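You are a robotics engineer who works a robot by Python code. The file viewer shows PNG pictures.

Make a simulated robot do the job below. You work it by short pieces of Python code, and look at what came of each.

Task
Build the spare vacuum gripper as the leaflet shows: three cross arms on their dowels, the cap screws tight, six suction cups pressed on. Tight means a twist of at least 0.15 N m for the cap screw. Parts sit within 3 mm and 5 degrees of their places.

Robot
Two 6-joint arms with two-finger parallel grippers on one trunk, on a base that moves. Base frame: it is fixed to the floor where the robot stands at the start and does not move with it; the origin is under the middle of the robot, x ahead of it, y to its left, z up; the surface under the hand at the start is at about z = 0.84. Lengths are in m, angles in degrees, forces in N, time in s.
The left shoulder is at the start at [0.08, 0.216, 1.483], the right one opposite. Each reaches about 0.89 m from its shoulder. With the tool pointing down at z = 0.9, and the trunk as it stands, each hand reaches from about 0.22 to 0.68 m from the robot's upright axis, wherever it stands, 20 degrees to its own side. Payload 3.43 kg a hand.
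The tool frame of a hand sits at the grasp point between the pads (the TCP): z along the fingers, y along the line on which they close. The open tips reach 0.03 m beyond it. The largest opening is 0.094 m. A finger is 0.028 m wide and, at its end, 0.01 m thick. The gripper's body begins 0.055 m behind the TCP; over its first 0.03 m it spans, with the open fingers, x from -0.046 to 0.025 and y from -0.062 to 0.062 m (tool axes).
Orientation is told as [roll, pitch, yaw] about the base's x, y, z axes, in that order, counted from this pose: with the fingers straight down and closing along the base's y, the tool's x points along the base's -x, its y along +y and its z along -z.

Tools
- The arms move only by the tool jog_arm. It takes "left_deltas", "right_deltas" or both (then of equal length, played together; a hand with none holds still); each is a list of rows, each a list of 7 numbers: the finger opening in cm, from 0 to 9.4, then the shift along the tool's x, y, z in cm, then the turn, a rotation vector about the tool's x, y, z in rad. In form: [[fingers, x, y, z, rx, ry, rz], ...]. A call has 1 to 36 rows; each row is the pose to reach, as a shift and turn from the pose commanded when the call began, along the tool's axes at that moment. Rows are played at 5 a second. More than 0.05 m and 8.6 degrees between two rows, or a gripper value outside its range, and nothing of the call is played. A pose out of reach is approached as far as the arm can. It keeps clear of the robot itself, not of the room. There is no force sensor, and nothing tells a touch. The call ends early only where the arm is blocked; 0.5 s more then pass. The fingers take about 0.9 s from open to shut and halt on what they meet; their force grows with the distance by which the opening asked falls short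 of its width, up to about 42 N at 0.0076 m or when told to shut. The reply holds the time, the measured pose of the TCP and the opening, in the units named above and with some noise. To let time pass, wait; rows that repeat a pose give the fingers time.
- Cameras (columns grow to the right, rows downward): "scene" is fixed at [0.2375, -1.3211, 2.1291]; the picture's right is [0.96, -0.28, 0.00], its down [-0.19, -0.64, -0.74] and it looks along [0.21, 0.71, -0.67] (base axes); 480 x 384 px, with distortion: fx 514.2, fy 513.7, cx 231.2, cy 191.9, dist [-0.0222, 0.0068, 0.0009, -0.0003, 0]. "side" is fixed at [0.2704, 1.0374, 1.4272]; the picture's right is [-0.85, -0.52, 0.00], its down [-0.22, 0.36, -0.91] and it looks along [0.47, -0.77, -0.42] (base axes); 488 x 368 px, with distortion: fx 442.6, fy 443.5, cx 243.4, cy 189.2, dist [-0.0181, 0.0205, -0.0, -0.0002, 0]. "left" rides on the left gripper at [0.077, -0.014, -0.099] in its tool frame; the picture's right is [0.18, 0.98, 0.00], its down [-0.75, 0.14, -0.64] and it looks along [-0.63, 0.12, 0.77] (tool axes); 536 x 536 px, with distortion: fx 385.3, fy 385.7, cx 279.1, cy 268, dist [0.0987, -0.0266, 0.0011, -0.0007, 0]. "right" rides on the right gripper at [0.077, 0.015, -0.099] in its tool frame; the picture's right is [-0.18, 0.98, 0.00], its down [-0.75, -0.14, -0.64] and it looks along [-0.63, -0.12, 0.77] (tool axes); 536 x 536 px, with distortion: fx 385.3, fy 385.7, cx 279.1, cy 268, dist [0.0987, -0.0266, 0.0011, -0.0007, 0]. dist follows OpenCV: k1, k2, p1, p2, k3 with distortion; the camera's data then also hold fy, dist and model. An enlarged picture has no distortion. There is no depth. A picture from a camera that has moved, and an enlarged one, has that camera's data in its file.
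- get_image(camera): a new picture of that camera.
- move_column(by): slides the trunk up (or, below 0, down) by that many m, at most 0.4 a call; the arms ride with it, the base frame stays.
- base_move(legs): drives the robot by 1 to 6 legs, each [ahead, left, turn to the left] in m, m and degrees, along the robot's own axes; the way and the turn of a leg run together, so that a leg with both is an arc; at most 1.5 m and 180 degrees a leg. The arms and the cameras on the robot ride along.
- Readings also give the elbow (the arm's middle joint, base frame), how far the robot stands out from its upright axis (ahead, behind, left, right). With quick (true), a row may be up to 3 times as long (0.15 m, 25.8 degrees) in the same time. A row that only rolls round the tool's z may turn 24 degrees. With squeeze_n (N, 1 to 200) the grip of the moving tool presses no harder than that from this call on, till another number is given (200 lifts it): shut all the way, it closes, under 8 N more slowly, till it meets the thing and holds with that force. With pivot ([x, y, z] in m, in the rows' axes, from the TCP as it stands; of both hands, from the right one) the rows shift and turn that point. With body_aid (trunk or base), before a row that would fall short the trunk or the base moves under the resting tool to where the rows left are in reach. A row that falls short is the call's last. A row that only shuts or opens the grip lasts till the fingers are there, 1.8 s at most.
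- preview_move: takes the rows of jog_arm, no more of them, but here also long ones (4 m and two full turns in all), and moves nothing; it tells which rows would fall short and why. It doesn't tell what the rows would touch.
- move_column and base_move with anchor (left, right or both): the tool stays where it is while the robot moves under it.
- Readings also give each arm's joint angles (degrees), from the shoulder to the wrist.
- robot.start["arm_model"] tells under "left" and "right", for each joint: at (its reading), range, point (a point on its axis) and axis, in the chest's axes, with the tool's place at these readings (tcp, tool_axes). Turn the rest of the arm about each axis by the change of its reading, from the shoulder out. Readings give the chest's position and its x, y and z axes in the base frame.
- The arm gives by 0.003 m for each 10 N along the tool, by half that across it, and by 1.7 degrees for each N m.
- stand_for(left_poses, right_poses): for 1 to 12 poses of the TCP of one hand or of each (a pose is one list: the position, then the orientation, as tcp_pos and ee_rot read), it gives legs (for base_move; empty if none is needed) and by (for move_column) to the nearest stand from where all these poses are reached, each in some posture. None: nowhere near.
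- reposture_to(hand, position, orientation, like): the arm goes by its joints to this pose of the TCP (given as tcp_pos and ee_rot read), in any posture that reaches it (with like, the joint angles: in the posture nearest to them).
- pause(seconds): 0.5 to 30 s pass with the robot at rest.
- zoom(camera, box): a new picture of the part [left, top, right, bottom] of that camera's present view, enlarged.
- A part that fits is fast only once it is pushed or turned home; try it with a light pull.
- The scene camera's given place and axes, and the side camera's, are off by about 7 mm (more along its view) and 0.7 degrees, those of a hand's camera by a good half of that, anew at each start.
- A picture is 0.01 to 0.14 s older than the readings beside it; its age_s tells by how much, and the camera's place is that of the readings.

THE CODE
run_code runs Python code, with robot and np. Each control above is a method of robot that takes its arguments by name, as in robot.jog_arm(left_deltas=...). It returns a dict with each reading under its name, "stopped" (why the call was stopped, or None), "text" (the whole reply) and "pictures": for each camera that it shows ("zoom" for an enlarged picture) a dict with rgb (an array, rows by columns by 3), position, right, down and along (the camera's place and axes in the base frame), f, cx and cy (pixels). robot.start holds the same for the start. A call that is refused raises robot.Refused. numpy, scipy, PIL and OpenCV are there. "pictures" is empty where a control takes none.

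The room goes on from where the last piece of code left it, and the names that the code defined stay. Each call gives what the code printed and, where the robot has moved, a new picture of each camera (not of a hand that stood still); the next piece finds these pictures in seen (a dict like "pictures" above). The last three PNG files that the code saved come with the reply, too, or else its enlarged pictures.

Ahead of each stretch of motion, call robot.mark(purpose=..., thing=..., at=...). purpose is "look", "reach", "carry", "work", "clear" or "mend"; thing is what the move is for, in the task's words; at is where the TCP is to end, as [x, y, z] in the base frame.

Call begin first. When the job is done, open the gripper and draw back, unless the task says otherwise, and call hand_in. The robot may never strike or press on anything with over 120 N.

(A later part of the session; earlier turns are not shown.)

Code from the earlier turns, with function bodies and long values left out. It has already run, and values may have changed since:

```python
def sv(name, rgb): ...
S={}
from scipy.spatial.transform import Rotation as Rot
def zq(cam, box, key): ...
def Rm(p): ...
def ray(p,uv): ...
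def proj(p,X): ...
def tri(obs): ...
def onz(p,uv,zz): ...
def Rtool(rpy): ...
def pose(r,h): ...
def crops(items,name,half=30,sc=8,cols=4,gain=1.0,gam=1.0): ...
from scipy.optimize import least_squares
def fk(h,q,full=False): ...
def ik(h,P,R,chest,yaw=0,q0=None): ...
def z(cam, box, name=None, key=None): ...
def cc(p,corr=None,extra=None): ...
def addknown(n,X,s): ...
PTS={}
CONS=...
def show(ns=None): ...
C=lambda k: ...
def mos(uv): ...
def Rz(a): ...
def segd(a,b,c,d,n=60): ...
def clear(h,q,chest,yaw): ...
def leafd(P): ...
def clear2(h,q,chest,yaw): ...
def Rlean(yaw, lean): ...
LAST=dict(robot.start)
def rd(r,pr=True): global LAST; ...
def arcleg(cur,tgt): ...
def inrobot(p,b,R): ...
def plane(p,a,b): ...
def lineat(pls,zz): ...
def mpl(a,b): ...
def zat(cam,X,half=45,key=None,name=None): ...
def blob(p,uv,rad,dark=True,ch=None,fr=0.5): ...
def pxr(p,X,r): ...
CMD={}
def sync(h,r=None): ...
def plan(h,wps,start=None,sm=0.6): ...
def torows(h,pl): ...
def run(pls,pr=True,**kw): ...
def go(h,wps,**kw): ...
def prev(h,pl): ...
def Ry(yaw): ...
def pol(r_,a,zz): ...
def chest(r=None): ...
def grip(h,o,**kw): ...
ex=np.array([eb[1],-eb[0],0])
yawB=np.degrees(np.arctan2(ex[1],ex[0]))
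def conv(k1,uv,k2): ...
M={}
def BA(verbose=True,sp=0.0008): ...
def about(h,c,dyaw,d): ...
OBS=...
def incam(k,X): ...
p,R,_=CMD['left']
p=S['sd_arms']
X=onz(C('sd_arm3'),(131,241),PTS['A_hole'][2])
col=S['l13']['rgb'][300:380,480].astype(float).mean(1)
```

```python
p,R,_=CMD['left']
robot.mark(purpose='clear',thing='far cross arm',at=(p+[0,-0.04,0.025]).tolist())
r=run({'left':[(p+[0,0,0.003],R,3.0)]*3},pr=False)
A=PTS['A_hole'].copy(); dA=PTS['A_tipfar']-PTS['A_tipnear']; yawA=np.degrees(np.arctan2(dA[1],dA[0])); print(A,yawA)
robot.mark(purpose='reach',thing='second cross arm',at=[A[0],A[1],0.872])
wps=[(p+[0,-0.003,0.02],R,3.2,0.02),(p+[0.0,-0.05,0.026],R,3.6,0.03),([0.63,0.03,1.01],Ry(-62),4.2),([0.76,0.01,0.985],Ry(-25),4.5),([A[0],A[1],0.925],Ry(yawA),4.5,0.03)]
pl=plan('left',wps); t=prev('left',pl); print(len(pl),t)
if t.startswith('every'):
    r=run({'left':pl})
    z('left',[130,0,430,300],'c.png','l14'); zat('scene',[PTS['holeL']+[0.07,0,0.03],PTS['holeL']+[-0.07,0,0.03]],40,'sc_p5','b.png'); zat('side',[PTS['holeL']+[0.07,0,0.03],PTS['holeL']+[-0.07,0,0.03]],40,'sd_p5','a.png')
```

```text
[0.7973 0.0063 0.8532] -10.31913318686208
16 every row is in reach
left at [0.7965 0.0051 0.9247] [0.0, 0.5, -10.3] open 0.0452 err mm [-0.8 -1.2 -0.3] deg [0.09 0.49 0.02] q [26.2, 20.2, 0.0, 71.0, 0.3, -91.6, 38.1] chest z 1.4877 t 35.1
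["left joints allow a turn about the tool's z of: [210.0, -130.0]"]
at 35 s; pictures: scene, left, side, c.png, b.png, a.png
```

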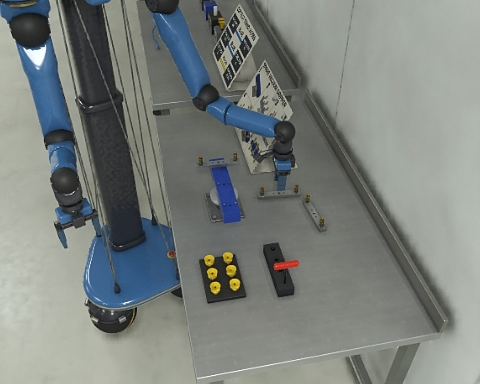

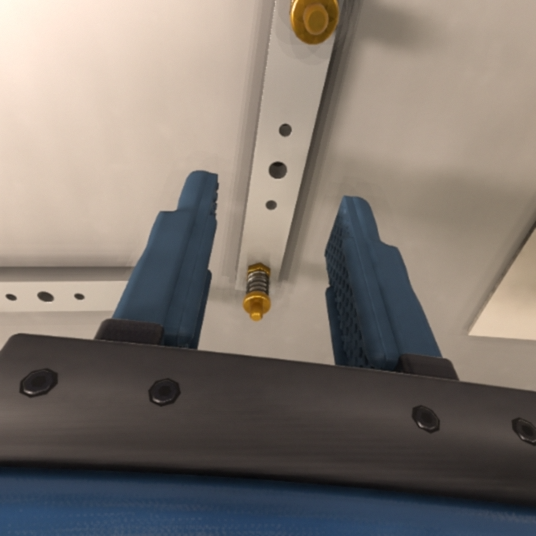

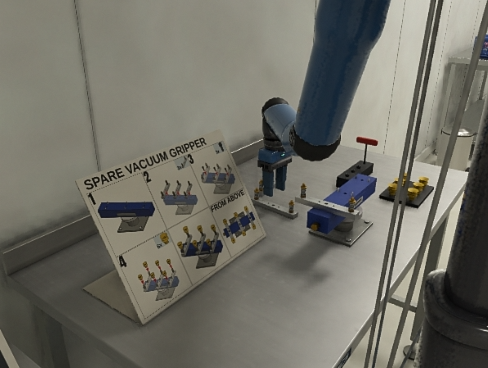

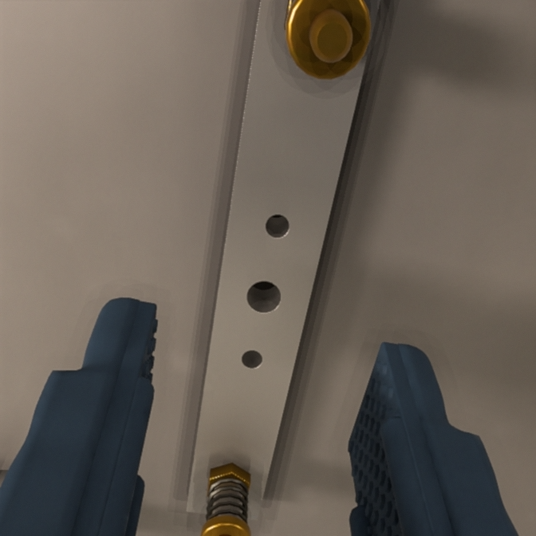

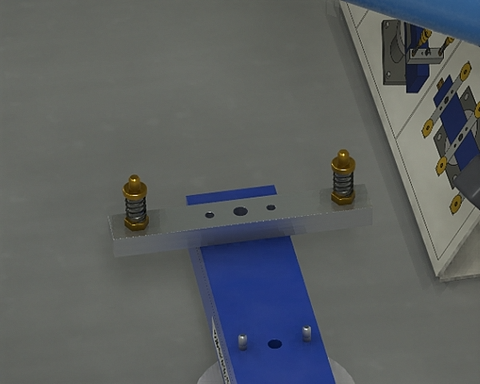

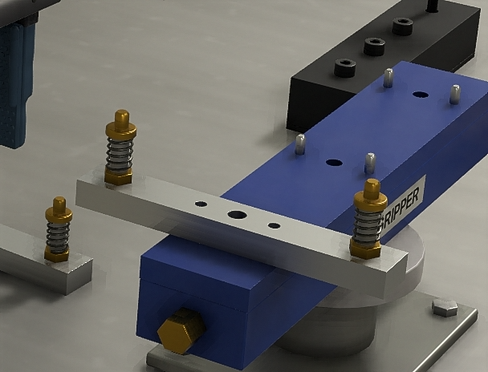

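```python
z('left',[0,240,120,360],None,'l14b')
def addblob(k,n,X,r_,sig,**kw):
    uv=proj(C(k),X)[0]; c,ab=blob(S[k],uv,pxr(S[k],X,r_),**kw); OBS.append((k,n,tuple(c),sig)); return c,uv,ab
uA=dA*[1,1,0]/np.linalg.norm(dA[:2])
OBS[:]=[o for o in OBS if not(o[1] in('A_hole','B_hole') and o[0] in('sc_arms','sd_arms'))]
items=[]
for k,sig in [('l14',0.6),('sc_arms',0.4),('sd_arms',0.4)]:
    for n,s_,r_ in [('A_hN',-0.0191,0.0027),('A_hole',0,0.0042),('A_hF',0.0191,0.0027)]:
        c,uv,ab=addblob(k,n,A+s_*uA,r_,sig,fr=0.6 if k[0]=='l' else 0.5); print(k,n,c,uv,ab); items.append((S[k],c))
uB=np.array([0,1.,0])
for k,sig in [('l14b',1.0),('sc_arms',0.4),('sd_arms',0.4)]:
    for n,s_,r_ in [('B_hR',-0.0191,0.0027),('B_hole',0,0.0042),('B_hL',0.0191,0.0027)]:
        c,uv,ab=addblob(k,n,PTS['B_hole']+s_*uB,r_,sig); print(k,n,c,uv,ab); items.append((S[k],c))
for k in ['sc_p5','sd_p5']:
    for n,s_,r_ in [('L_hN',-0.0191,0.0027),('L_hC',0,0.0042),('L_hF',0.0191,0.0027)]:
        c,uv,ab=addblob(k,n,PTS['holeL']+s_*ex+[0,0,0.014],r_,0.4); print(k,n,c,uv,ab); items.append((S[k],c))
for n in ['holeM','holeR']: print(addblob('sd_p5',n,PTS[n],0.004,0.4))
crops(items,'a.png',half=22,sc=4,cols=6,gam=0.7)
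BA(); show(['A_hN','A_hole','A_hF','B_hR','B_hole','B_hL','L_hN','L_hC','L_hF','holeL','holeM','holeR']); print(S['l14']['extra'])
```

```text
l14 A_hN [276.7032 225.2951] [280.3719 226.1293] (22.3, 23.5)
l14 A_hole [263.2503 296.0658] [266.0375 296.911 ] (30.7, 33.1)
l14 A_hF [251.3575 358.6426] [253.4517 359.0581] (17.5, 20.3)
sc_arms A_hN [142.8576 110.205 ] [142.9747 110.4372] (5.5, 9.0)
sc_arms A_hole [173.0782 107.9536] [173.4751 108.2077] (8.9, 14.1)
sc_arms A_hF [203.3027 105.5956] [203.9312 105.9814] (5.7, 8.7)
sd_arms A_hN [234.1398 268.9869] [234.14   269.6014] (4.7, 10.8)
sd_arms A_hole [204.5525 257.8101] [204.4023 258.1461] (7.4, 16.7)
sd_arms A_hF [175.2429 246.6747] [175.1955 246.8954] (4.5, 10.8)
l14b B_hR [ 49.6002 251.8503] [ 56.3753 244.0796] (26.0, 48.7)
l14b B_hole [192.4996 251.578 ] [199.4219 244.4897] (42.2, 73.9)
l14b B_hL [335.2884 251.6718] [342.332  244.8993] (27.2, 46.1)
sc_arms B_hR [395.4198 250.6249] [395.8128 251.0564] (6.3, 9.5)
sc_arms B_hole [382.7613 229.1763] [383.0091 229.4321] (9.8, 14.8)
sc_arms B_hL [370.2765 208.0246] [370.3968 208.131 ] (5.9, 9.2)
sd_arms B_hR [207.2237 121.0544] [207.5056 121.1214] (3.6, 9.2)
sd_arms B_hole [191.2857 132.345 ] [191.5389 132.4376] (5.8, 15.2)
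sd_arms B_hL [174.9556 143.7403] [175.2388 143.99  ] (3.6, 9.8)
sc_p5 L_hN [209.1297 214.8894] [209.6813 215.1871] (5.3, 8.9)
sc_p5 L_hC [239.9219 211.0041] [240.5539 211.2035] (8.7, 14.1)
sc_p5 L_hF [270.46  207.169] [271.3363 207.2315] (5.1, 8.8)
sd_p5 L_hN [273.704 225.261] [273.5335 225.1853] (5.1, 11.8)
sd_p5 L_hC [236.8056 214.3654] [236.288  214.1962] (7.7, 18.6)
sd_p5 L_hF [200.6624 203.6324] [199.7586 203.4184] (4.7, 11.6)
(array([333.7272, 162.2435]), array([333.4385, 162.3362]), (6.2, 16.2))
(array([420.2048,  94.1739]), array([419.9544,  94.1346]), (5.4, 15.2))
cost 22.3 n 174
scene [-3.9 -0.2  8.7] [ 0.27 -0.36 -0.01] sd [2.9 2.6 3.6] [0.08 0.09 0.09]
side [ 4.7  0.7 -0.6] [ 0.5  -0.12 -0.32] sd [1.8 1.6 1.7] [0.09 0.09 0.07]
left [ 1.1 -2.8 -2.1] [-0.12  0.12  0.09] sd [0.8 0.9 0.8] [0.18 0.15 0.11]
right [-0.6  1.2 -3.5] [0.   0.   0.25] sd [1.6 1.7 1.3] [0.33 0.31 0.23]
  res ('l0', 'A_tipnear', array([-3.,  3.]))
A_hN [0.7786 0.0095 0.8538] [0.5 0.6 0.7]
A_hole [0.7973 0.0062 0.8538] [0.6 0.6 0.8]
A_hF [0.816  0.0029 0.8538] [0.6 0.6 0.8]
B_hR [ 0.8792 -0.1495  0.8539] [0.7 0.8 0.8]
B_hole [ 0.8792 -0.1305  0.8538] [0.7 0.8 0.8]
B_hL [ 0.8792 -0.1115  0.8538] [0.7 0.8 0.8]
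L_hN [0.5773 0.1213 0.9586] [0.4 0.6 0.6]
L_hC [0.5962 0.1196 0.9586] [0.4 0.6 0.6]
L_hF [0.6151 0.118  0.9587] [0.4 0.6 0.6]
holeL [0.5966 0.1194 0.9446] [0.4 0.5 0.6]
holeM [0.5873 0.0098 0.9446] [0.4 0.5 0.6]
holeR [ 0.5781 -0.0998  0.9446] [0.5 0.7 0.6]
[0.0005 0.0001 0.0004 0.0001 0.0001 0.001 ]
at 35 s; pictures: a.png
```

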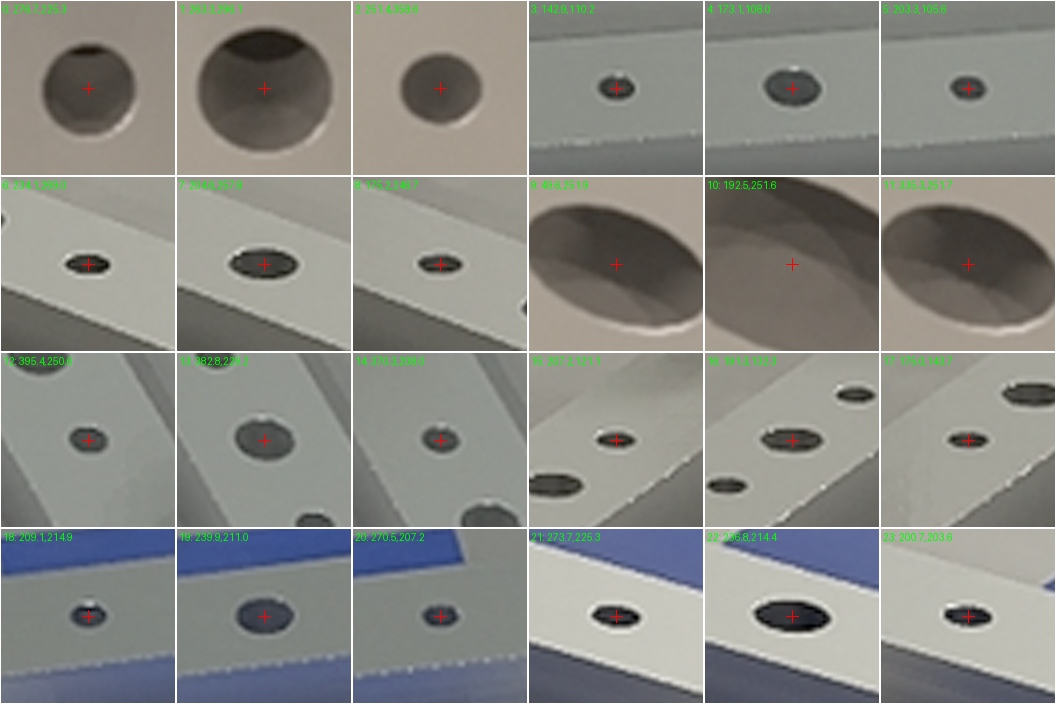

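```python
A=PTS['A_hole'].copy()
g=np.array([A[0]+0.0003,A[1]+0.0006,0.8735])
r=go('left',[(g,Ry(-10.2),3.4,0.02)])
r=grip('left',0); gA=pose(r,'left')
z('left',[130,100,430,400],'c.png','l15')
```

```text
left at [0.7972 0.0058 0.8738] [0.0, -0.1, -10.4] open 0.0341 err mm [-0.4 -1.   0.3] deg [-0.02 -0.1  -0.2 ] q [26.1, 21.7, 0.0, 59.4, 0.0, -81.2, 38.2] chest z 1.4877 t 37.2
["left joints allow a turn about the tool's z of: [210.0, -130.0]"]
left at [0.7973 0.0056 0.8736] [0.0, 0.0, -10.4] open 0.0234 err mm [-0.3 -1.2  0.1] deg [ 0.   0.  -0.2] q [26.1, 21.8, 0.0, 59.2, 0.0, -81.1, 38.2] chest z 1.4877 t 38.2
["left joints allow a turn about the tool's z of: [210.0, -130.0]"]
at 38 s; pictures: scene, left, side, c.png
```

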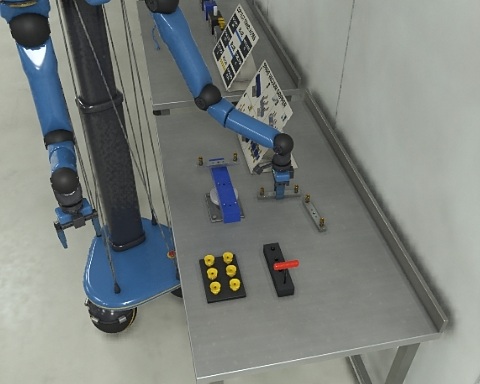

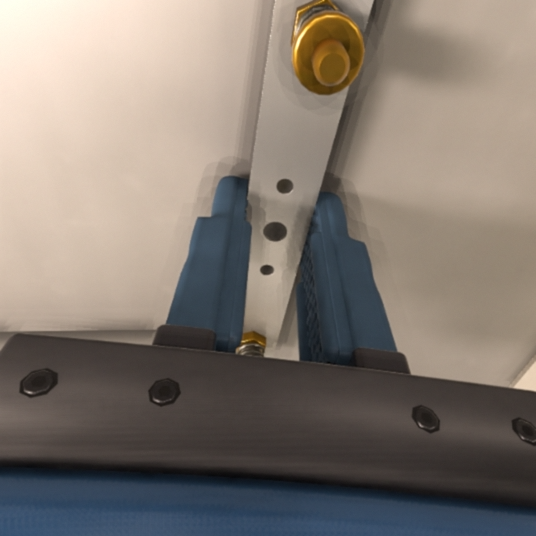

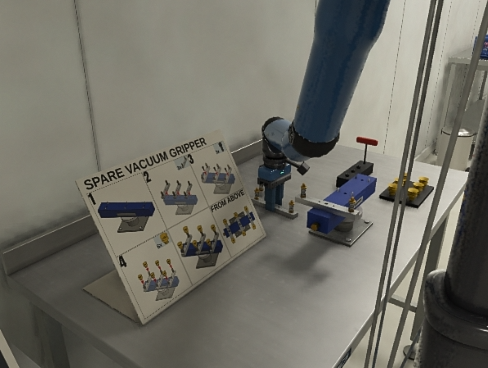

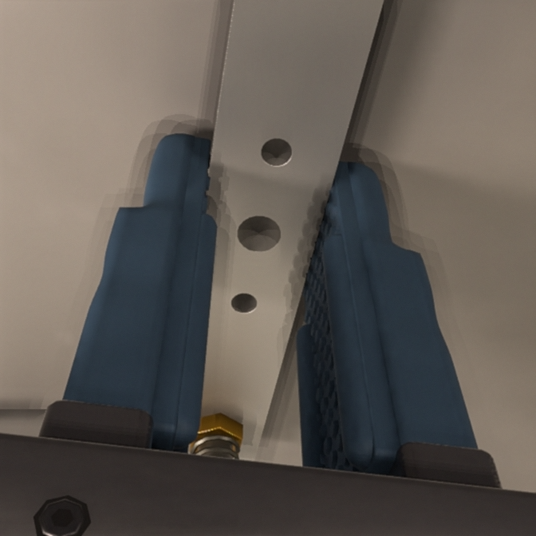

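```python
items=[]
HA={}
for n,uv,r_ in [('hN',(276.5,152),14),('hC',(259,233),20),('hF',(244,303),12)]:
    c,ab=blob(S['l15'],uv,r_,fr=0.65); HA[n]=c; X=onz(C('l15'),c,0.8538); print(n,c,ab,X,gA[1].T@(X-gA[0]))
hm=PTS['holeM']
robot.mark(purpose='carry',thing='second cross arm',at=[hm[0],hm[1],0.9784])
p=CMD['left'][0]
wps=[(p+[0,0,0.04],None,0,0.025),([0.775,0.007,0.985],Ry(-9),0),([0.70,0.008,1.008],Ry(-7),0),([0.61,0.01,1.005],Ry(-5),0),([hm[0],hm[1]+0.0005,0.9935],Ry(yawB),0,0.015)]
pl=plan('left',wps); t=prev('left',pl); print(len(pl),t); print([(round(p[0],3),round(p[2],3)) for p,R,o in pl])
if t.startswith('every'):
    r=run({'left':pl})
    z('left',[130,100,430,400],'c.png','l16'); zat('scene',[hm+[0.07,0,0.03],hm+[-0.07,0,0.03]],40,'sc_q1','b.png'); zat('side',[hm+[0.07,0,0.03],hm+[-0.07,0,0.03]],40,'sd_q1','a.png')
```

```text
hN [275.8347 151.0019] (26.3, 30.7) [0.7788 0.0068 0.8538] [ 0.0184 -0.0021  0.0198]
hC [258.4224 232.7757] (34.7, 43.0) [0.7976 0.0035 0.8538] [-0.0006 -0.002   0.0198]
hF [243.3965 302.3128] (19.1, 25.4) [0.8164 0.     0.8538] [-0.0198 -0.002   0.0198]
11 every row is in reach
[(np.float64(0.798), np.float64(0.884)), (np.float64(0.796), np.float64(0.906)), (np.float64(0.789), np.float64(0.938)), (np.float64(0.775), np.float64(0.972)), (np.float64(0.747), np.float64(0.993)), (np.float64(0.709), np.float64(1.003)), (np.float64(0.671), np.float64(1.007)), (np.float64(0.633), np.float64(1.005)), (np.float64(0.606), np.float64(1.002)), (np.float64(0.593), np.float64(0.996)), (np.float64(0.587), np.float64(0.994))]
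left at [0.5874 0.0088 0.9945] [0.2, -0.1, -5.0] open 0.0234 err mm [ 0.1 -1.5  1. ] deg [ 0.19 -0.12 -0.21] q [1.2, 3.3, 0.0, 106.3, -0.1, -109.7, 68.4] chest z 1.4877 t 40.8
["left joints allow a turn about the tool's z of: [240.0, -100.0]"]
at 41 s; pictures: scene, left, side, c.png, b.png, a.png
```

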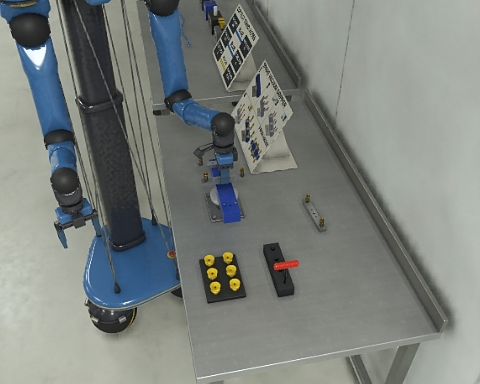

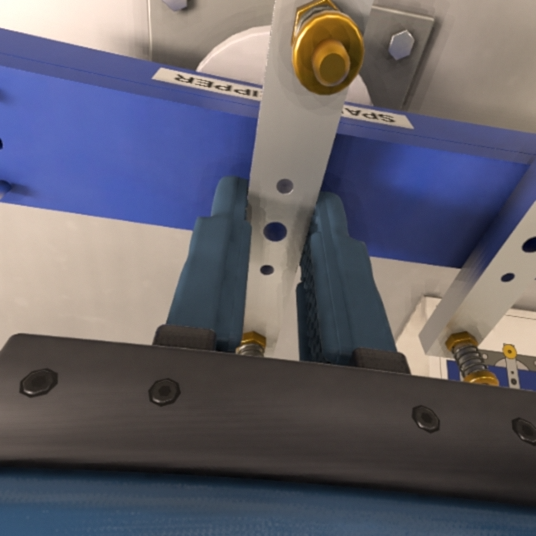

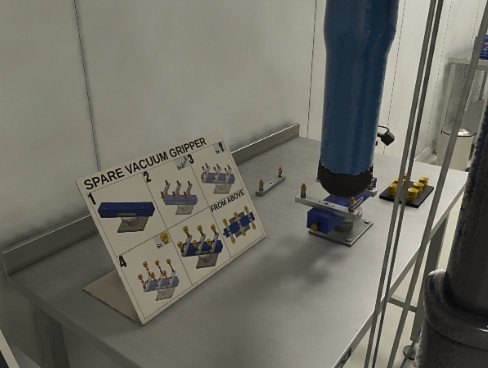

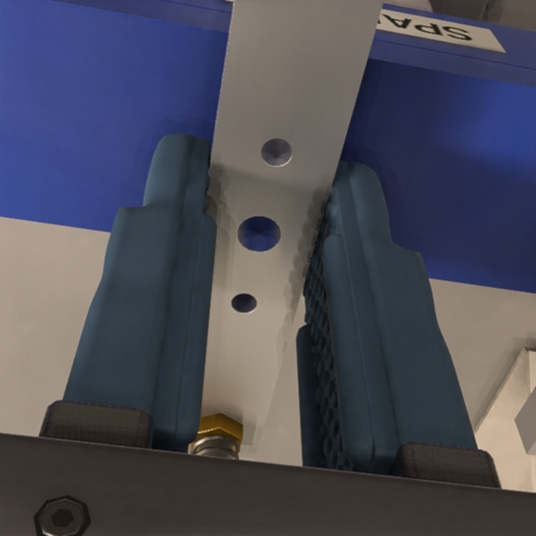

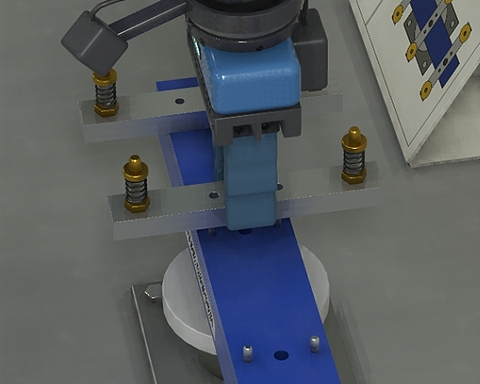

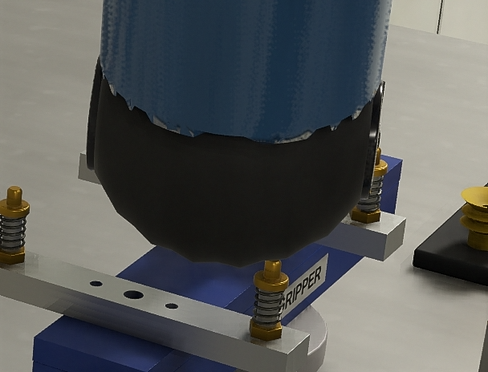

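```python
for k,rr in [('l16',LAST)]:
    t,R=pose(rr,'left'); print('cam in tool',R.T@(S[k]['position']-t),(R.T@Rm(S[k])).round(4))
print('l15',gA[1].T@(S['l15']['position']-gA[0]))
z('left',[440,220,536,316],None,'l16b'); z('left',[0,120,96,216],None,'l16c')
items=[]
c,uv,ab=addblob('l16b','L_hF',PTS['L_hF'],0.0027,1.5); print(c,uv,ab); items.append((S['l16b'],c))
uv=proj(C('l16c'),PTS['dowR_far_top'])[0]; print(uv)
for n in ['hN','hC','hF']: OBS.append(('l16','A1'+n,tuple(HA[n]),0.7))
c,uv,ab=addblob('sc_q1','A1hN',hm-0.019*ex+[0,0,0.0299],0.0027,0.4); print(c,uv,ab); items.append((S['sc_q1'],c))
print(addblob('sc_q1','holeR',PTS['holeR'],0.004,0.4),addblob('sc_q1','L_hN',PTS['L_hN'],0.0027,0.4))
items+=[(S['sc_q1'],(135.5,160)),(S['sc_q1'],(354.5,131)),(S['sc_p5'],(134.5,179)),(S['sc_p5'],(343.5,153.5)),(S['sc_q1'],(280,187)),(S['l16'],HA['hN'])]
crops(items,'a.png',half=30,sc=4,cols=4,gam=0.7)
CONS.append(lambda P:np.r_[(P('A1hC')-(P('A1hN')+P('A1hF'))/2)/1e-4,(np.linalg.norm(P('A1hN')-P('A1hF'))-0.038)/1e-4,(P('A1hN')[2]-P('A1hF')[2])/2e-4])
for n,s_ in [('hC',0),('hF',0.019)]: PTS['A1'+n]=hm+s_*ex+[0,0,0.0299]
BA(); 
for n,t in [('hN','dowM_near_top'),('hC','holeM'),('hF','dowM_far_top')]: print(n,(PTS['A1'+n]-PTS[t])*1000)
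print(S['l16']['extra'])
```

```text
cam in tool [ 0.0771 -0.015  -0.1   ] [[ 0.1835 -0.7539 -0.6309]
 [ 0.9831  0.1416  0.1168]
 [ 0.0013 -0.6416  0.767 ]]
l15 [ 0.0769 -0.0166 -0.0999]
[375.3998 319.1135] [381.7651 320.5075] (45.8, 77.8)
[ -8.7738 437.0139]
[213.3156 195.2234] [211.5519 195.0615] (5.8, 9.5)
(array([280.7523, 355.016 ]), array([281.0818, 355.3827]), (9.6, 14.8)) (array([179.2551, 100.8196]), array([179.2197, 100.8323]), (5.5, 9.2))
cost 23.1 n 184
scene [-4.3  0.2  9. ] [ 0.28 -0.34 -0.02] sd [2.8 2.5 3.5] [0.08 0.09 0.09]
side [ 5.   0.3 -0.9] [ 0.48 -0.13 -0.32] sd [1.8 1.6 1.7] [0.08 0.09 0.07]
left [ 1.2 -2.4 -1.8] [-0.05  0.12  0.06] sd [0.7 0.8 0.7] [0.16 0.14 0.1 ]
right [-0.6  1.1 -3.3] [-0.    0.02  0.24] sd [1.6 1.7 1.3] [0.33 0.31 0.22]
  res ('l0', 'A_tipnear', array([-2.9,  3.2]))
hN [ 0.7797 -1.3499 20.9542]
hC [ 0.6612 -1.3317 30.5479]
hF [ 0.5189 -1.3208 20.9949]
[ 0.0004  0.0001  0.0001  0.0001  0.0002 -0.0002]
at 41 s; pictures: a.png
```

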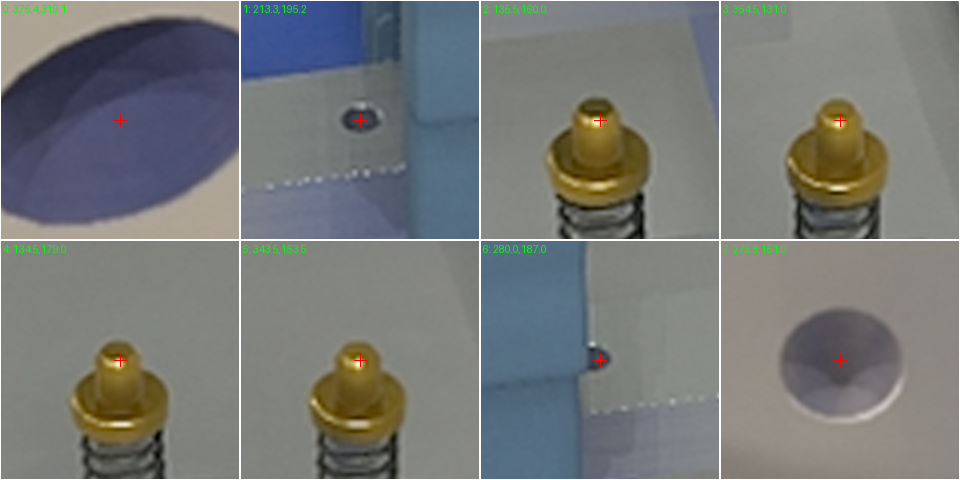

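```python
p,R,_=CMD['left']
d=np.array([-0.00065,0.0018,0])
r=run({'left':[(p+d*0.7+[0,0,-0.0015],R,0),(p+d+[0,0,-0.004],R,0),(p+d+[0,0,-0.0055],R,0)]})
def handshift(cam,kold,held,fixobs,sceneobs):
    """translation of the hand's camera from its pose in kold, from fixed points in the hand camera and held points in the scene camera"""
    p0=cc(S[kold])
    def f(x):
        r_=[]
        for k,X,uv,s_ in fixobs:
            q=dict(S[k]); q['position']=p0['position']+x[:3]; Rr=Rot.from_rotvec(x[3:]).as_matrix()@Rm(cc(S[k],extra=np.zeros(6))); q['right'],q['down'],q['along']=Rr.T
            r_.append((proj(q,X)[0]-uv)/s_)
        Rr=Rot.from_rotvec(x[3:]).as_matrix()@Rm(cc(S[fixobs[0][0]],extra=np.zeros(6)))
        W={n:p0['position']+x[:3]+Rr@((PTS[n]-p0['position'])@Rm(p0)) for n in held}
        for k,n,uv,s_ in sceneobs: r_.append((proj(C(k),W[n])[0]-uv)/s_)
        r_.append(x[3:]/0.0013); f.W=W
        return np.concatenate(r_)
    s=least_squares(f,np.zeros(6),x_scale=1e-3); f(s.x); return f.W,s.fun.round(1)
z('left',[440,220,536,316],None,'l17b'); zat('scene',[hm+[0.07,0,0.03],hm+[-0.07,0,0.03]],40,'sc_q2','b.png')
c1,ab=blob(S['l17b'],proj(C('l17b'),PTS['L_hF'])[0],32); c2,ab2=blob(S['sc_q2'],proj(C('sc_q2'),hm-0.019*ex+[0,0,0.025])[0],4.3); print(c1,ab,c2,ab2)
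W,res=handshift('left','l16',['A1hN','A1hC','A1hF'],[('l17b',PTS['L_hF'],c1,1.5)],[('sc_q2','A1hN',c2,0.3)]); print(res)
for n,t in [('hN','dowM_near_top'),('hC','holeM'),('hF','dowM_far_top')]: print(n,(W['A1'+n]-PTS[t])*1000)
```

```text
left at [0.5859 0.0115 0.9892] [0.2, -0.1, -5.1] open 0.0234 err mm [-0.8 -0.6  1.2] deg [ 0.19 -0.12 -0.31] q [1.2, 2.8, 0.0, 105.8, -0.1, -108.7, 68.4] chest z 1.4877 t 41.6
["left joints allow a turn about the tool's z of: [240.0, -100.0]"]
[375.1245 375.2958] (45.8, 79.2) [210.3098 200.6042] (5.4, 9.5)
[-0.1 -0.1 -0.   0.3 -0.2  0.1  0. ]
hN [-0.5617  0.5238 15.6759]
hC [-0.6788  0.5576 25.2642]
hF [-0.8198  0.5842 15.7058]
at 42 s; pictures: scene, left, side, b.png
```

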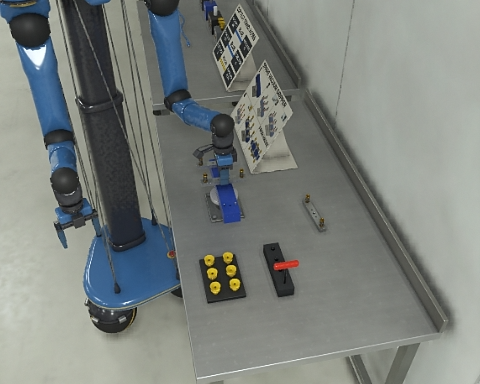

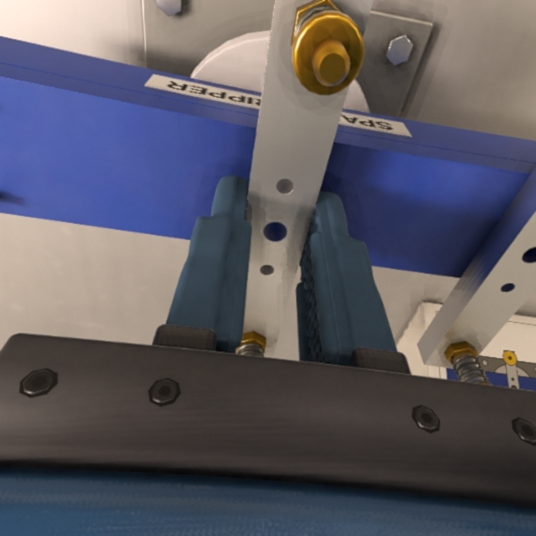

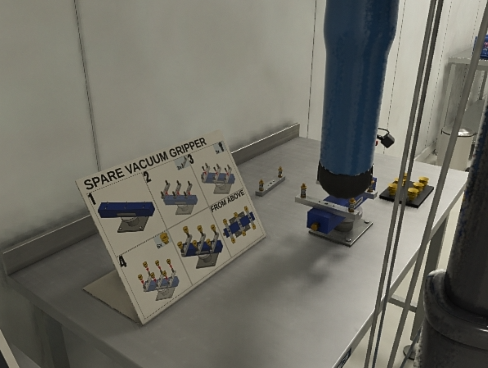

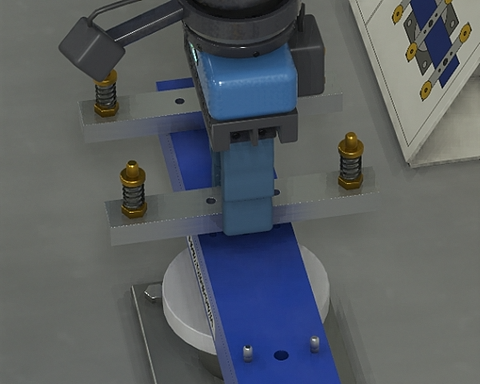

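```python
p,R,_=CMD['left']; d=np.array([0.0006,-0.0005,0])
r=run({'left':[(p+d+[0,0,-0.001],R,0),(p+d+[0,0,-0.003],R,0),(p+d+[0,0,-0.0055],R,0),(p+d+[0,0,-0.008],R,0),(p+d+[0,0,-0.0105],R,0),(p+d+[0,0,-0.0125],R,0)]})
zat('scene',[hm+[0.07,0,0.03],hm+[-0.07,0,0.03]],40,'sc_q3','b.png')
uv=proj(C('sc_q3'),hm-0.019*ex+[0,0,0.014])[0]; print(blob(S['sc_q3'],uv,4.3),uv)
```

```text
left at [0.5866 0.0105 0.979 ] [0.0, 0.1, -5.1] open 0.0234 err mm [-0.7 -1.1  3.5] deg [ 0.01  0.1  -0.31] q [1.2, 2.6, 0.0, 104.2, 0.1, -106.8, 68.4] chest z 1.4878 t 43.0
["left joints allow a turn about the tool's z of: [240.0, -100.0]"]
(array([211.1518, 215.5105]), (5.8, 9.2)) [211.9896 215.7745]
at 43 s; pictures: scene, left, side, b.png
```

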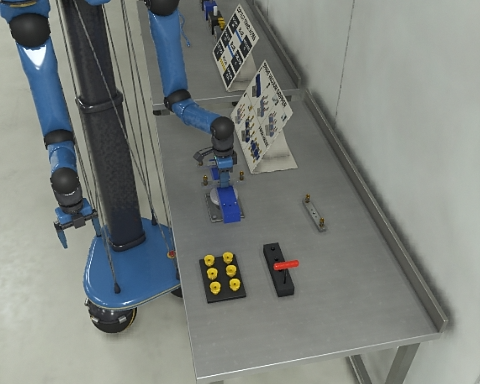

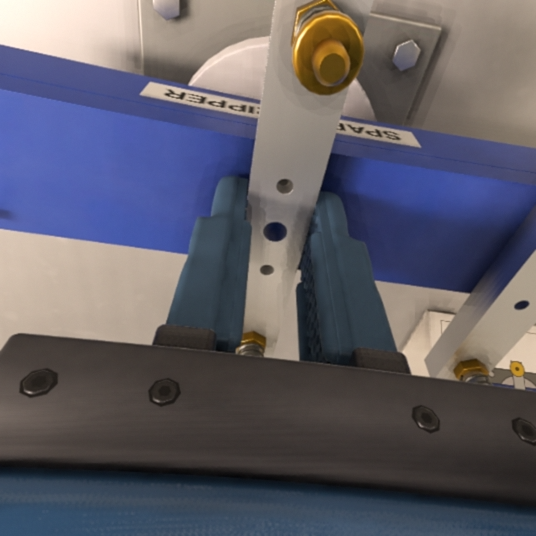

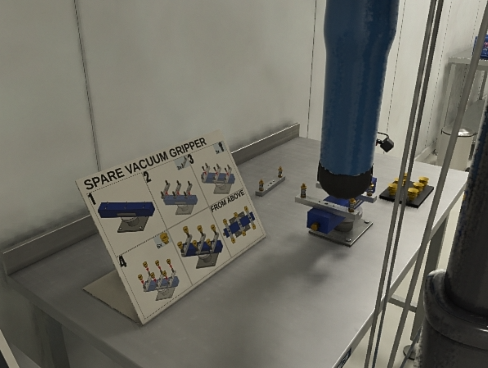

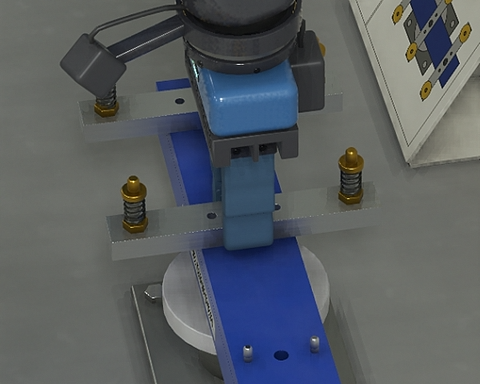

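```python
ch,hd=chest(); hr=PTS['holeR']
stemB=PTS['B_hole']+0.0636*np.array([0,1,0]); print(stemB,PTS['B_tipL'])
for cz in [1.44,1.43,1.42]:
    c_=np.r_[ch[:2],cz]
    q,e,er=ik('left',[stemB[0],stemB[1],0.887],Ry(0),c_,hd,q0=[30,50,0,30,0,-80,40]); print(cz,'grasp',q.round(0),round(e,4))
    for nm,s_,yw in [('far',0.0636,-95),('near',-0.0636,85)]:
        for zz in [0.992,1.008,1.015]:
            q,e,er=ik('left',np.r_[(hr+s_*ex)[:2],zz],Ry(yw),c_,hd,q0=[0,30,0,80,0,-100,-20 if yw<0 else 140]); print('   ',nm,zz,q.round(0),round(e,4),round(er,1))
```

```text
[ 0.8793 -0.0668  0.8537] [ 0.8792 -0.0665  0.8894]
1.44 grasp [ 27.  50.   0.  19.  -0. -70.  47.] 0.0
    far 0.992 [   4.   25.    0.   85.   -0. -109.  -24.] 0.0 0.0
    far 1.008 [   4.   25.    0.   87.   -0. -112.  -24.] 0.0 0.0
    far 1.015 [   4.   26.    0.   88.   -0. -113.  -24.] 0.0 0.0
    near 0.992 [ -11.   19.    0.   94.   -0. -113.  171.] 0.0 0.0
    near 1.008 [ -11.   20.    0.   96.   -0. -115.  171.] 0.0002 0.2
    near 1.015 [ -11.   19.    0.   97.   -0. -115.  171.] 0.0011 1.5
1.43 grasp [ 27.  47.   0.  28.  -0. -75.  47.] 0.0
    far 0.992 [   4.   25.    0.   86.   -0. -111.  -24.] 0.0 0.0
    far 1.008 [   4.   26.    0.   88.   -0. -114.  -24.] 0.0 0.0
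    far 1.015 [   4.   26.    0.   89.   -0. -115.  -24.] 0.0 0.0
    near 0.992 [ -11.   19.    0.   95.   -0. -114.  171.] 0.0 0.0
    near 1.008 [ -11.   19.    0.   98.   -0. -115.  171.] 0.0015 2.1
    near 1.015 [ -11.   19.    0.  100.   -0. -115.  171.] 0.0024 3.4
1.42 grasp [ 27.  45.   0.  33.  -0. -79.  47.] 0.0
    far 0.992 [   4.   25.    0.   87.   -0. -113.  -24.] 0.0 0.0
    far 1.008 [   4.   26.    0.   89.   -0. -115.  -24.] 0.0002 0.2
    far 1.015 [   4.   26.    0.   91.   -0. -115.  -24.] 0.0013 1.6
    near 0.992 [ -11.   19.    0.   97.   -0. -115.  171.] 0.0007 1.0
    near 1.008 [ -11.   19.    0.  100.   -0. -115.  171.] 0.0028 3.9
    near 1.015 [ -11.   18.    0.  102.   -0. -115.  171.] 0.0036 5.2
at 43 s; pictures: none, as the robot has not moved
```

```python
p,R,_=CMD['left']
robot.mark(purpose='clear',thing='second cross arm',at=(p+[0,-0.03,0.03]).tolist())
r=run({'left':[(p+[0,0,0.002],R,3.8)]*3},pr=False)
robot.mark(purpose='reach',thing='third cross arm',at=[stemB[0],stemB[1],0.887])
wps=[(p+[0,0,0.032],R,3.8,0.02),(p+[0.005,-0.055,0.037],R,3.8,0.03),([0.70,-0.065,1.005],Ry(-3),3.6),([0.82,-0.067,0.975],Ry(0),3.4),([stemB[0],stemB[1]+0.001,0.939],Ry(0),3.2,0.025)]
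pl=plan('left',wps); t=prev('left',pl); print(len(pl),t); print([p.round(3).tolist() for p,R,o in pl])
if t.startswith('every'):
    r=run({'left':pl})
    z('left',[40,40,340,300],'c.png','l18'); zat('scene',[hm+[0.07,0,0.03],hm+[-0.07,0,0.03]],40,'sc_q4','b.png'); zat('side',[hm+[0.07,0,0.03],hm+[-0.07,0,0.03]],40,'sd_q4','a.png')
```

```text
14 every row is in reach
[[0.587, 0.012, 0.986], [0.588, 0.008, 1.0], [0.589, -0.009, 1.009], [0.596, -0.033, 1.011], [0.622, -0.048, 1.01], [0.658, -0.057, 1.008], [0.695, -0.063, 1.004], [0.733, -0.065, 0.997], [0.77, -0.066, 0.988], [0.805, -0.067, 0.978], [0.833, -0.067, 0.967], [0.853, -0.066, 0.955], [0.87, -0.066, 0.944], [0.879, -0.066, 0.939]]
left at [ 0.8791 -0.0662  0.9397] [0.3, 0.4, -0.1] open 0.0323 err mm [-0.2 -0.4  0.7] deg [ 0.3  0.4 -0.1] q [27.5, 47.6, 0.0, 25.9, 0.2, -73.9, 47.0] chest z 1.4877 t 47.2
["left joints allow a turn about the tool's z of: [220.0, -120.0]"]
at 47 s; pictures: scene, left, side, c.png, b.png, a.png
```

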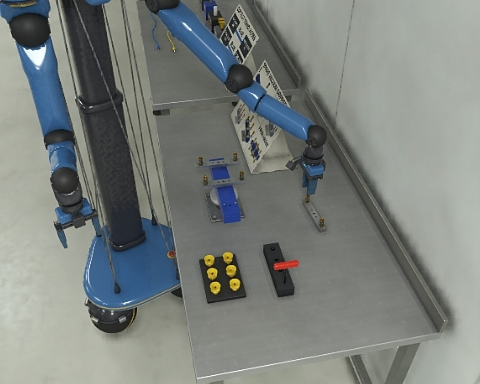

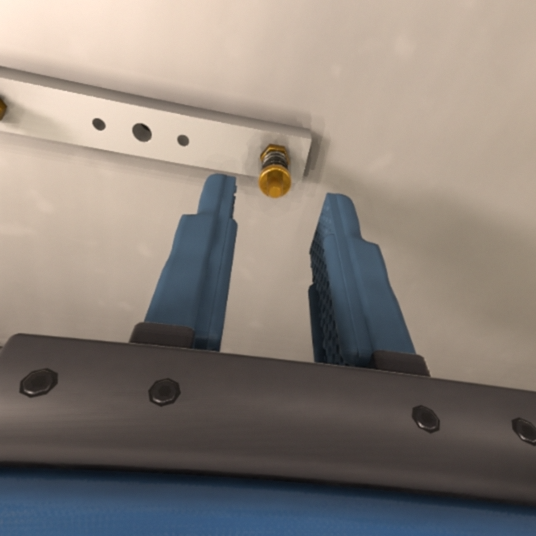

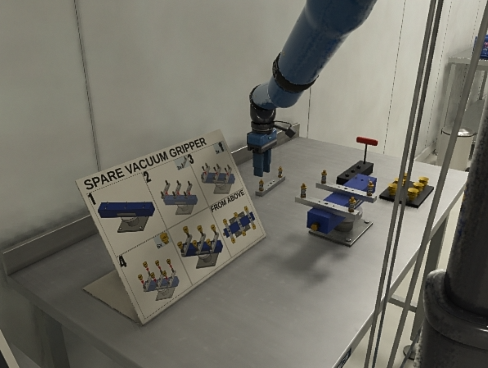

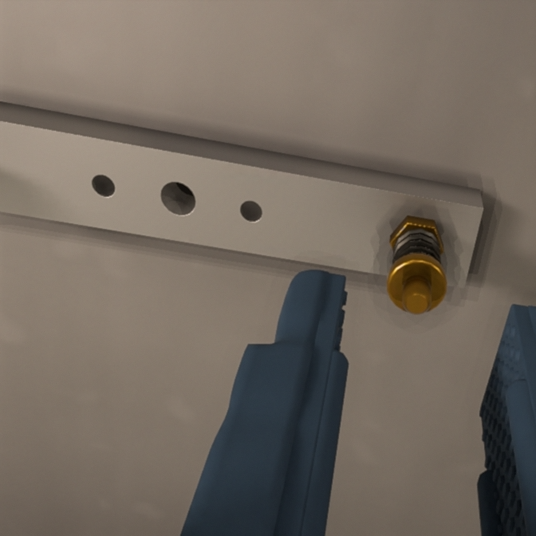

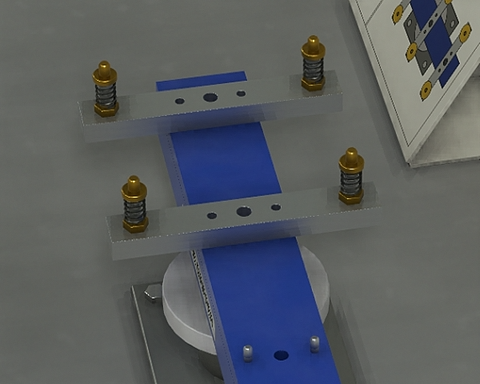

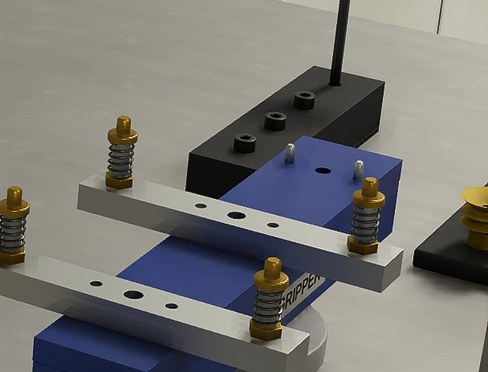

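```python
for n,r_ in [('B_hR',0.0027),('B_hole',0.0042),('B_hL',0.0027)]: print(addblob('l18',n,PTS[n],r_,0.6,fr=0.65))
for k in ['sc_q4','sd_q4']:
    for n,s_,r_ in [('M_hN',-0.019,0.0027),('M_hC',0,0.0042),('M_hF',0.019,0.0027)]:
        c,uv,ab=addblob(k,n,hm+s_*ex+[0,0,0.014],r_,0.4); print(k,n,(c-uv).round(1),ab)
OBS.append(('sd_q4','cornRnear',(402.5,158),1.0)); OBS.append(('sc_body','cornRnear',(231,315),30.0))
X=onz(C('l18'),(417,301),0.8895); t,R=pose(LAST,'left'); print('stem',X,'tool',R.T@(X-t))
r=rd(robot.move_column(by=-0.052)); CMD['left'][0]=CMD['left'][0]+[0,0,-0.052]
r=grip('left',0); gB=pose(r,'left')
z('left',[20,80,340,340],'c.png','l19')
```

```text
(array([102.8866, 185.11  ]), array([103.7378, 182.2748]), (19.1, 25.2))
(array([177.6857, 197.7409]), array([178.4041, 195.1966]), (29.8, 37.1))
(array([250.5529, 210.5882]), array([251.2251, 207.945 ]), (19.6, 22.7))
sc_q4 M_hN [-0.6 -0.3] (6.0, 9.4)
sc_q4 M_hC [-0.6 -0.2] (9.3, 14.8)
sc_q4 M_hF [-0.7 -0.1] (5.5, 9.6)
sd_q4 M_hN [0.2 0.4] (4.4, 11.2)
sd_q4 M_hC [0.2 0.3] (6.5, 17.8)
sd_q4 M_hF [0.3 0.3] (4.2, 11.3)
stem [ 0.8797 -0.0664  0.8895] tool [-0.001  -0.0005  0.0502]
stopped: None clock 48.4
left [0.8788, -0.0644, 0.8881] [0.3, 0.4, -0.1] 0.0323 [27.4, 47.7, 0.0, 25.6, 0.2, -73.7, 47.0]
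right [0.0918, -0.1493, 0.9546] [0.1, -0.1, -74.6] 0.0939 [11.6, 8.3, 0.0, 102.4, 0.1, -110.6, -11.6]
base [0.2551, 0.3838, -74.5] chest [0.2528, 0.384, 1.4352]
left at [ 0.8786 -0.0645  0.8878] [0.0, -0.1, -0.1] open 0.0144 err mm [-0.7  1.3  0.8] deg [-0.  -0.1 -0.1] q [27.3, 46.7, 0.0, 27.7, -0.1, -74.3, 47.2] chest z 1.4352 t 49.2
["left joints allow a turn about the tool's z of: [220.0, -120.0]"]
at 49 s; pictures: scene, right, left, side, c.png
```

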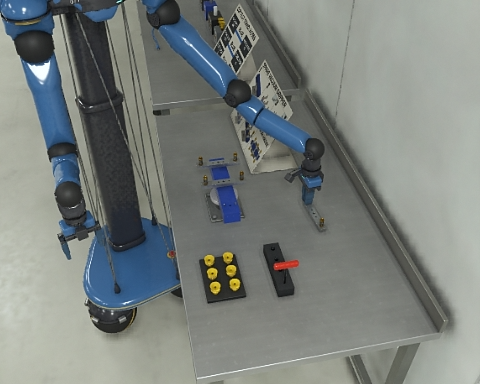

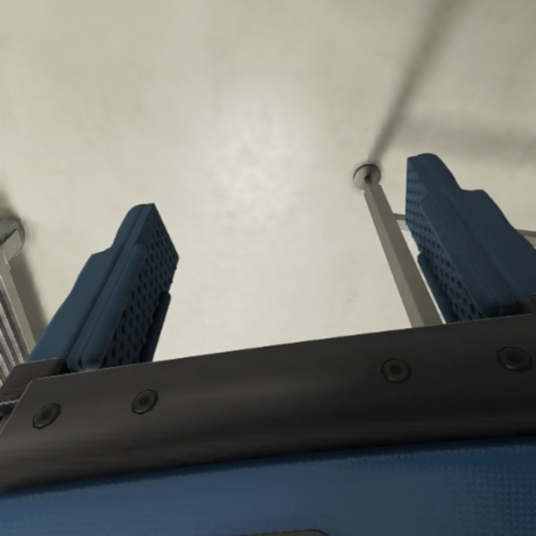

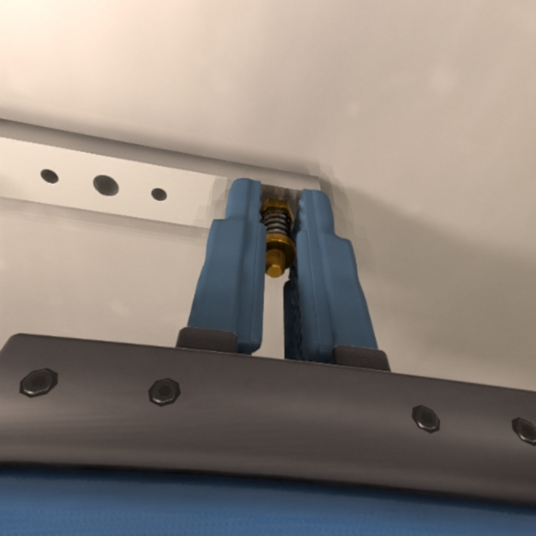

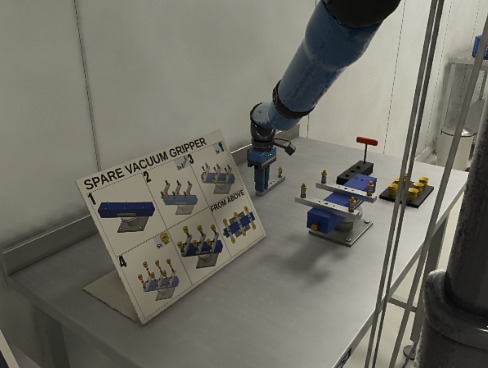

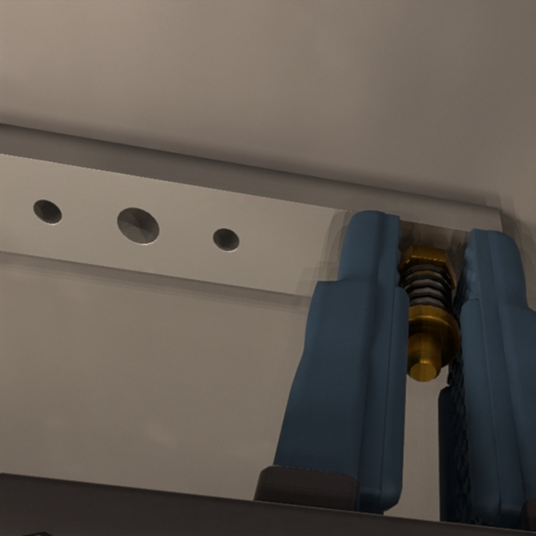

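```python
HB={}
for n,uv,r_ in [('hN',(47.5,211.5),13),('hC',(138,226),19),('hF',(226,240),12)]:
    c,ab=blob(S['l19'],uv,r_,fr=0.65); HB[n]=c; X=onz(C('l19'),c,0.8538); print(n,c,ab,X,gB[1].T@(X-gB[0]))
tgt=hr+0.0636*ex
robot.mark(purpose='carry',thing='third cross arm',at=[tgt[0],tgt[1],0.9925])
p=CMD['left'][0]
wps=[(p+[0,0,0.035],None,0,0.022),([0.862,-0.072,0.975],Ry(-12),0),([0.80,-0.088,1.018],Ry(-48),0),([0.70,-0.102,1.018],Ry(-82),0),([tgt[0],tgt[1],1.0075],Ry(yawB-90),0,0.025)]
pl=plan('left',wps); t=prev('left',pl); print(len(pl),t); print([(p+R@[0,-0.144,0.048]).round(3).tolist() for p,R,o in pl])
if t.startswith('every'):
    r=run({'left':pl})
    z('left',[20,80,340,340],'c.png','l20'); zat('scene',[hr+[0.07,0,0.03],hr+[-0.07,0,0.03]],40,'sc_r1','b.png'); zat('side',[hr+[0.07,0,0.03],hr+[-0.07,0,0.03]],40,'sd_r1','a.png')
```

```text
hN [ 47.1122 211.0509] (20.4, 30.7) [ 0.8795 -0.1494  0.8538] [-0.001  -0.0849  0.034 ]
hC [137.7225 224.9606] (32.3, 44.7) [ 0.8794 -0.1305  0.8538] [-0.0008 -0.066   0.034 ]
hF [225.6519 238.9634] (21.0, 27.0) [ 0.8794 -0.1116  0.8538] [-0.0008 -0.0471  0.034 ]
16 every row is in reach
[[0.879, -0.21, 0.849], [0.878, -0.21, 0.868], [0.859, -0.212, 0.896], [0.828, -0.213, 0.923], [0.796, -0.211, 0.937], [0.765, -0.206, 0.947], [0.735, -0.199, 0.956], [0.706, -0.19, 0.965], [0.674, -0.178, 0.969], [0.641, -0.165, 0.97], [0.609, -0.151, 0.97], [0.58, -0.136, 0.97], [0.553, -0.12, 0.969], [0.528, -0.108, 0.965], [0.508, -0.097, 0.961], [0.498, -0.093, 0.96]]
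left at [ 0.6409 -0.1051  1.0093] [-0.1, -0.3, -94.6] open 0.0144 err mm [-0.6 -0.1  1.8] deg [-0.29  0.12  0.19] q [3.6, 25.2, 0.0, 88.1, 0.2, -113.0, -23.5] chest z 1.4352 t 52.8
["left joints allow a turn about the tool's z of: [140.0, -190.0]"]
at 53 s; pictures: scene, left, side, c.png, b.png, a.png
```

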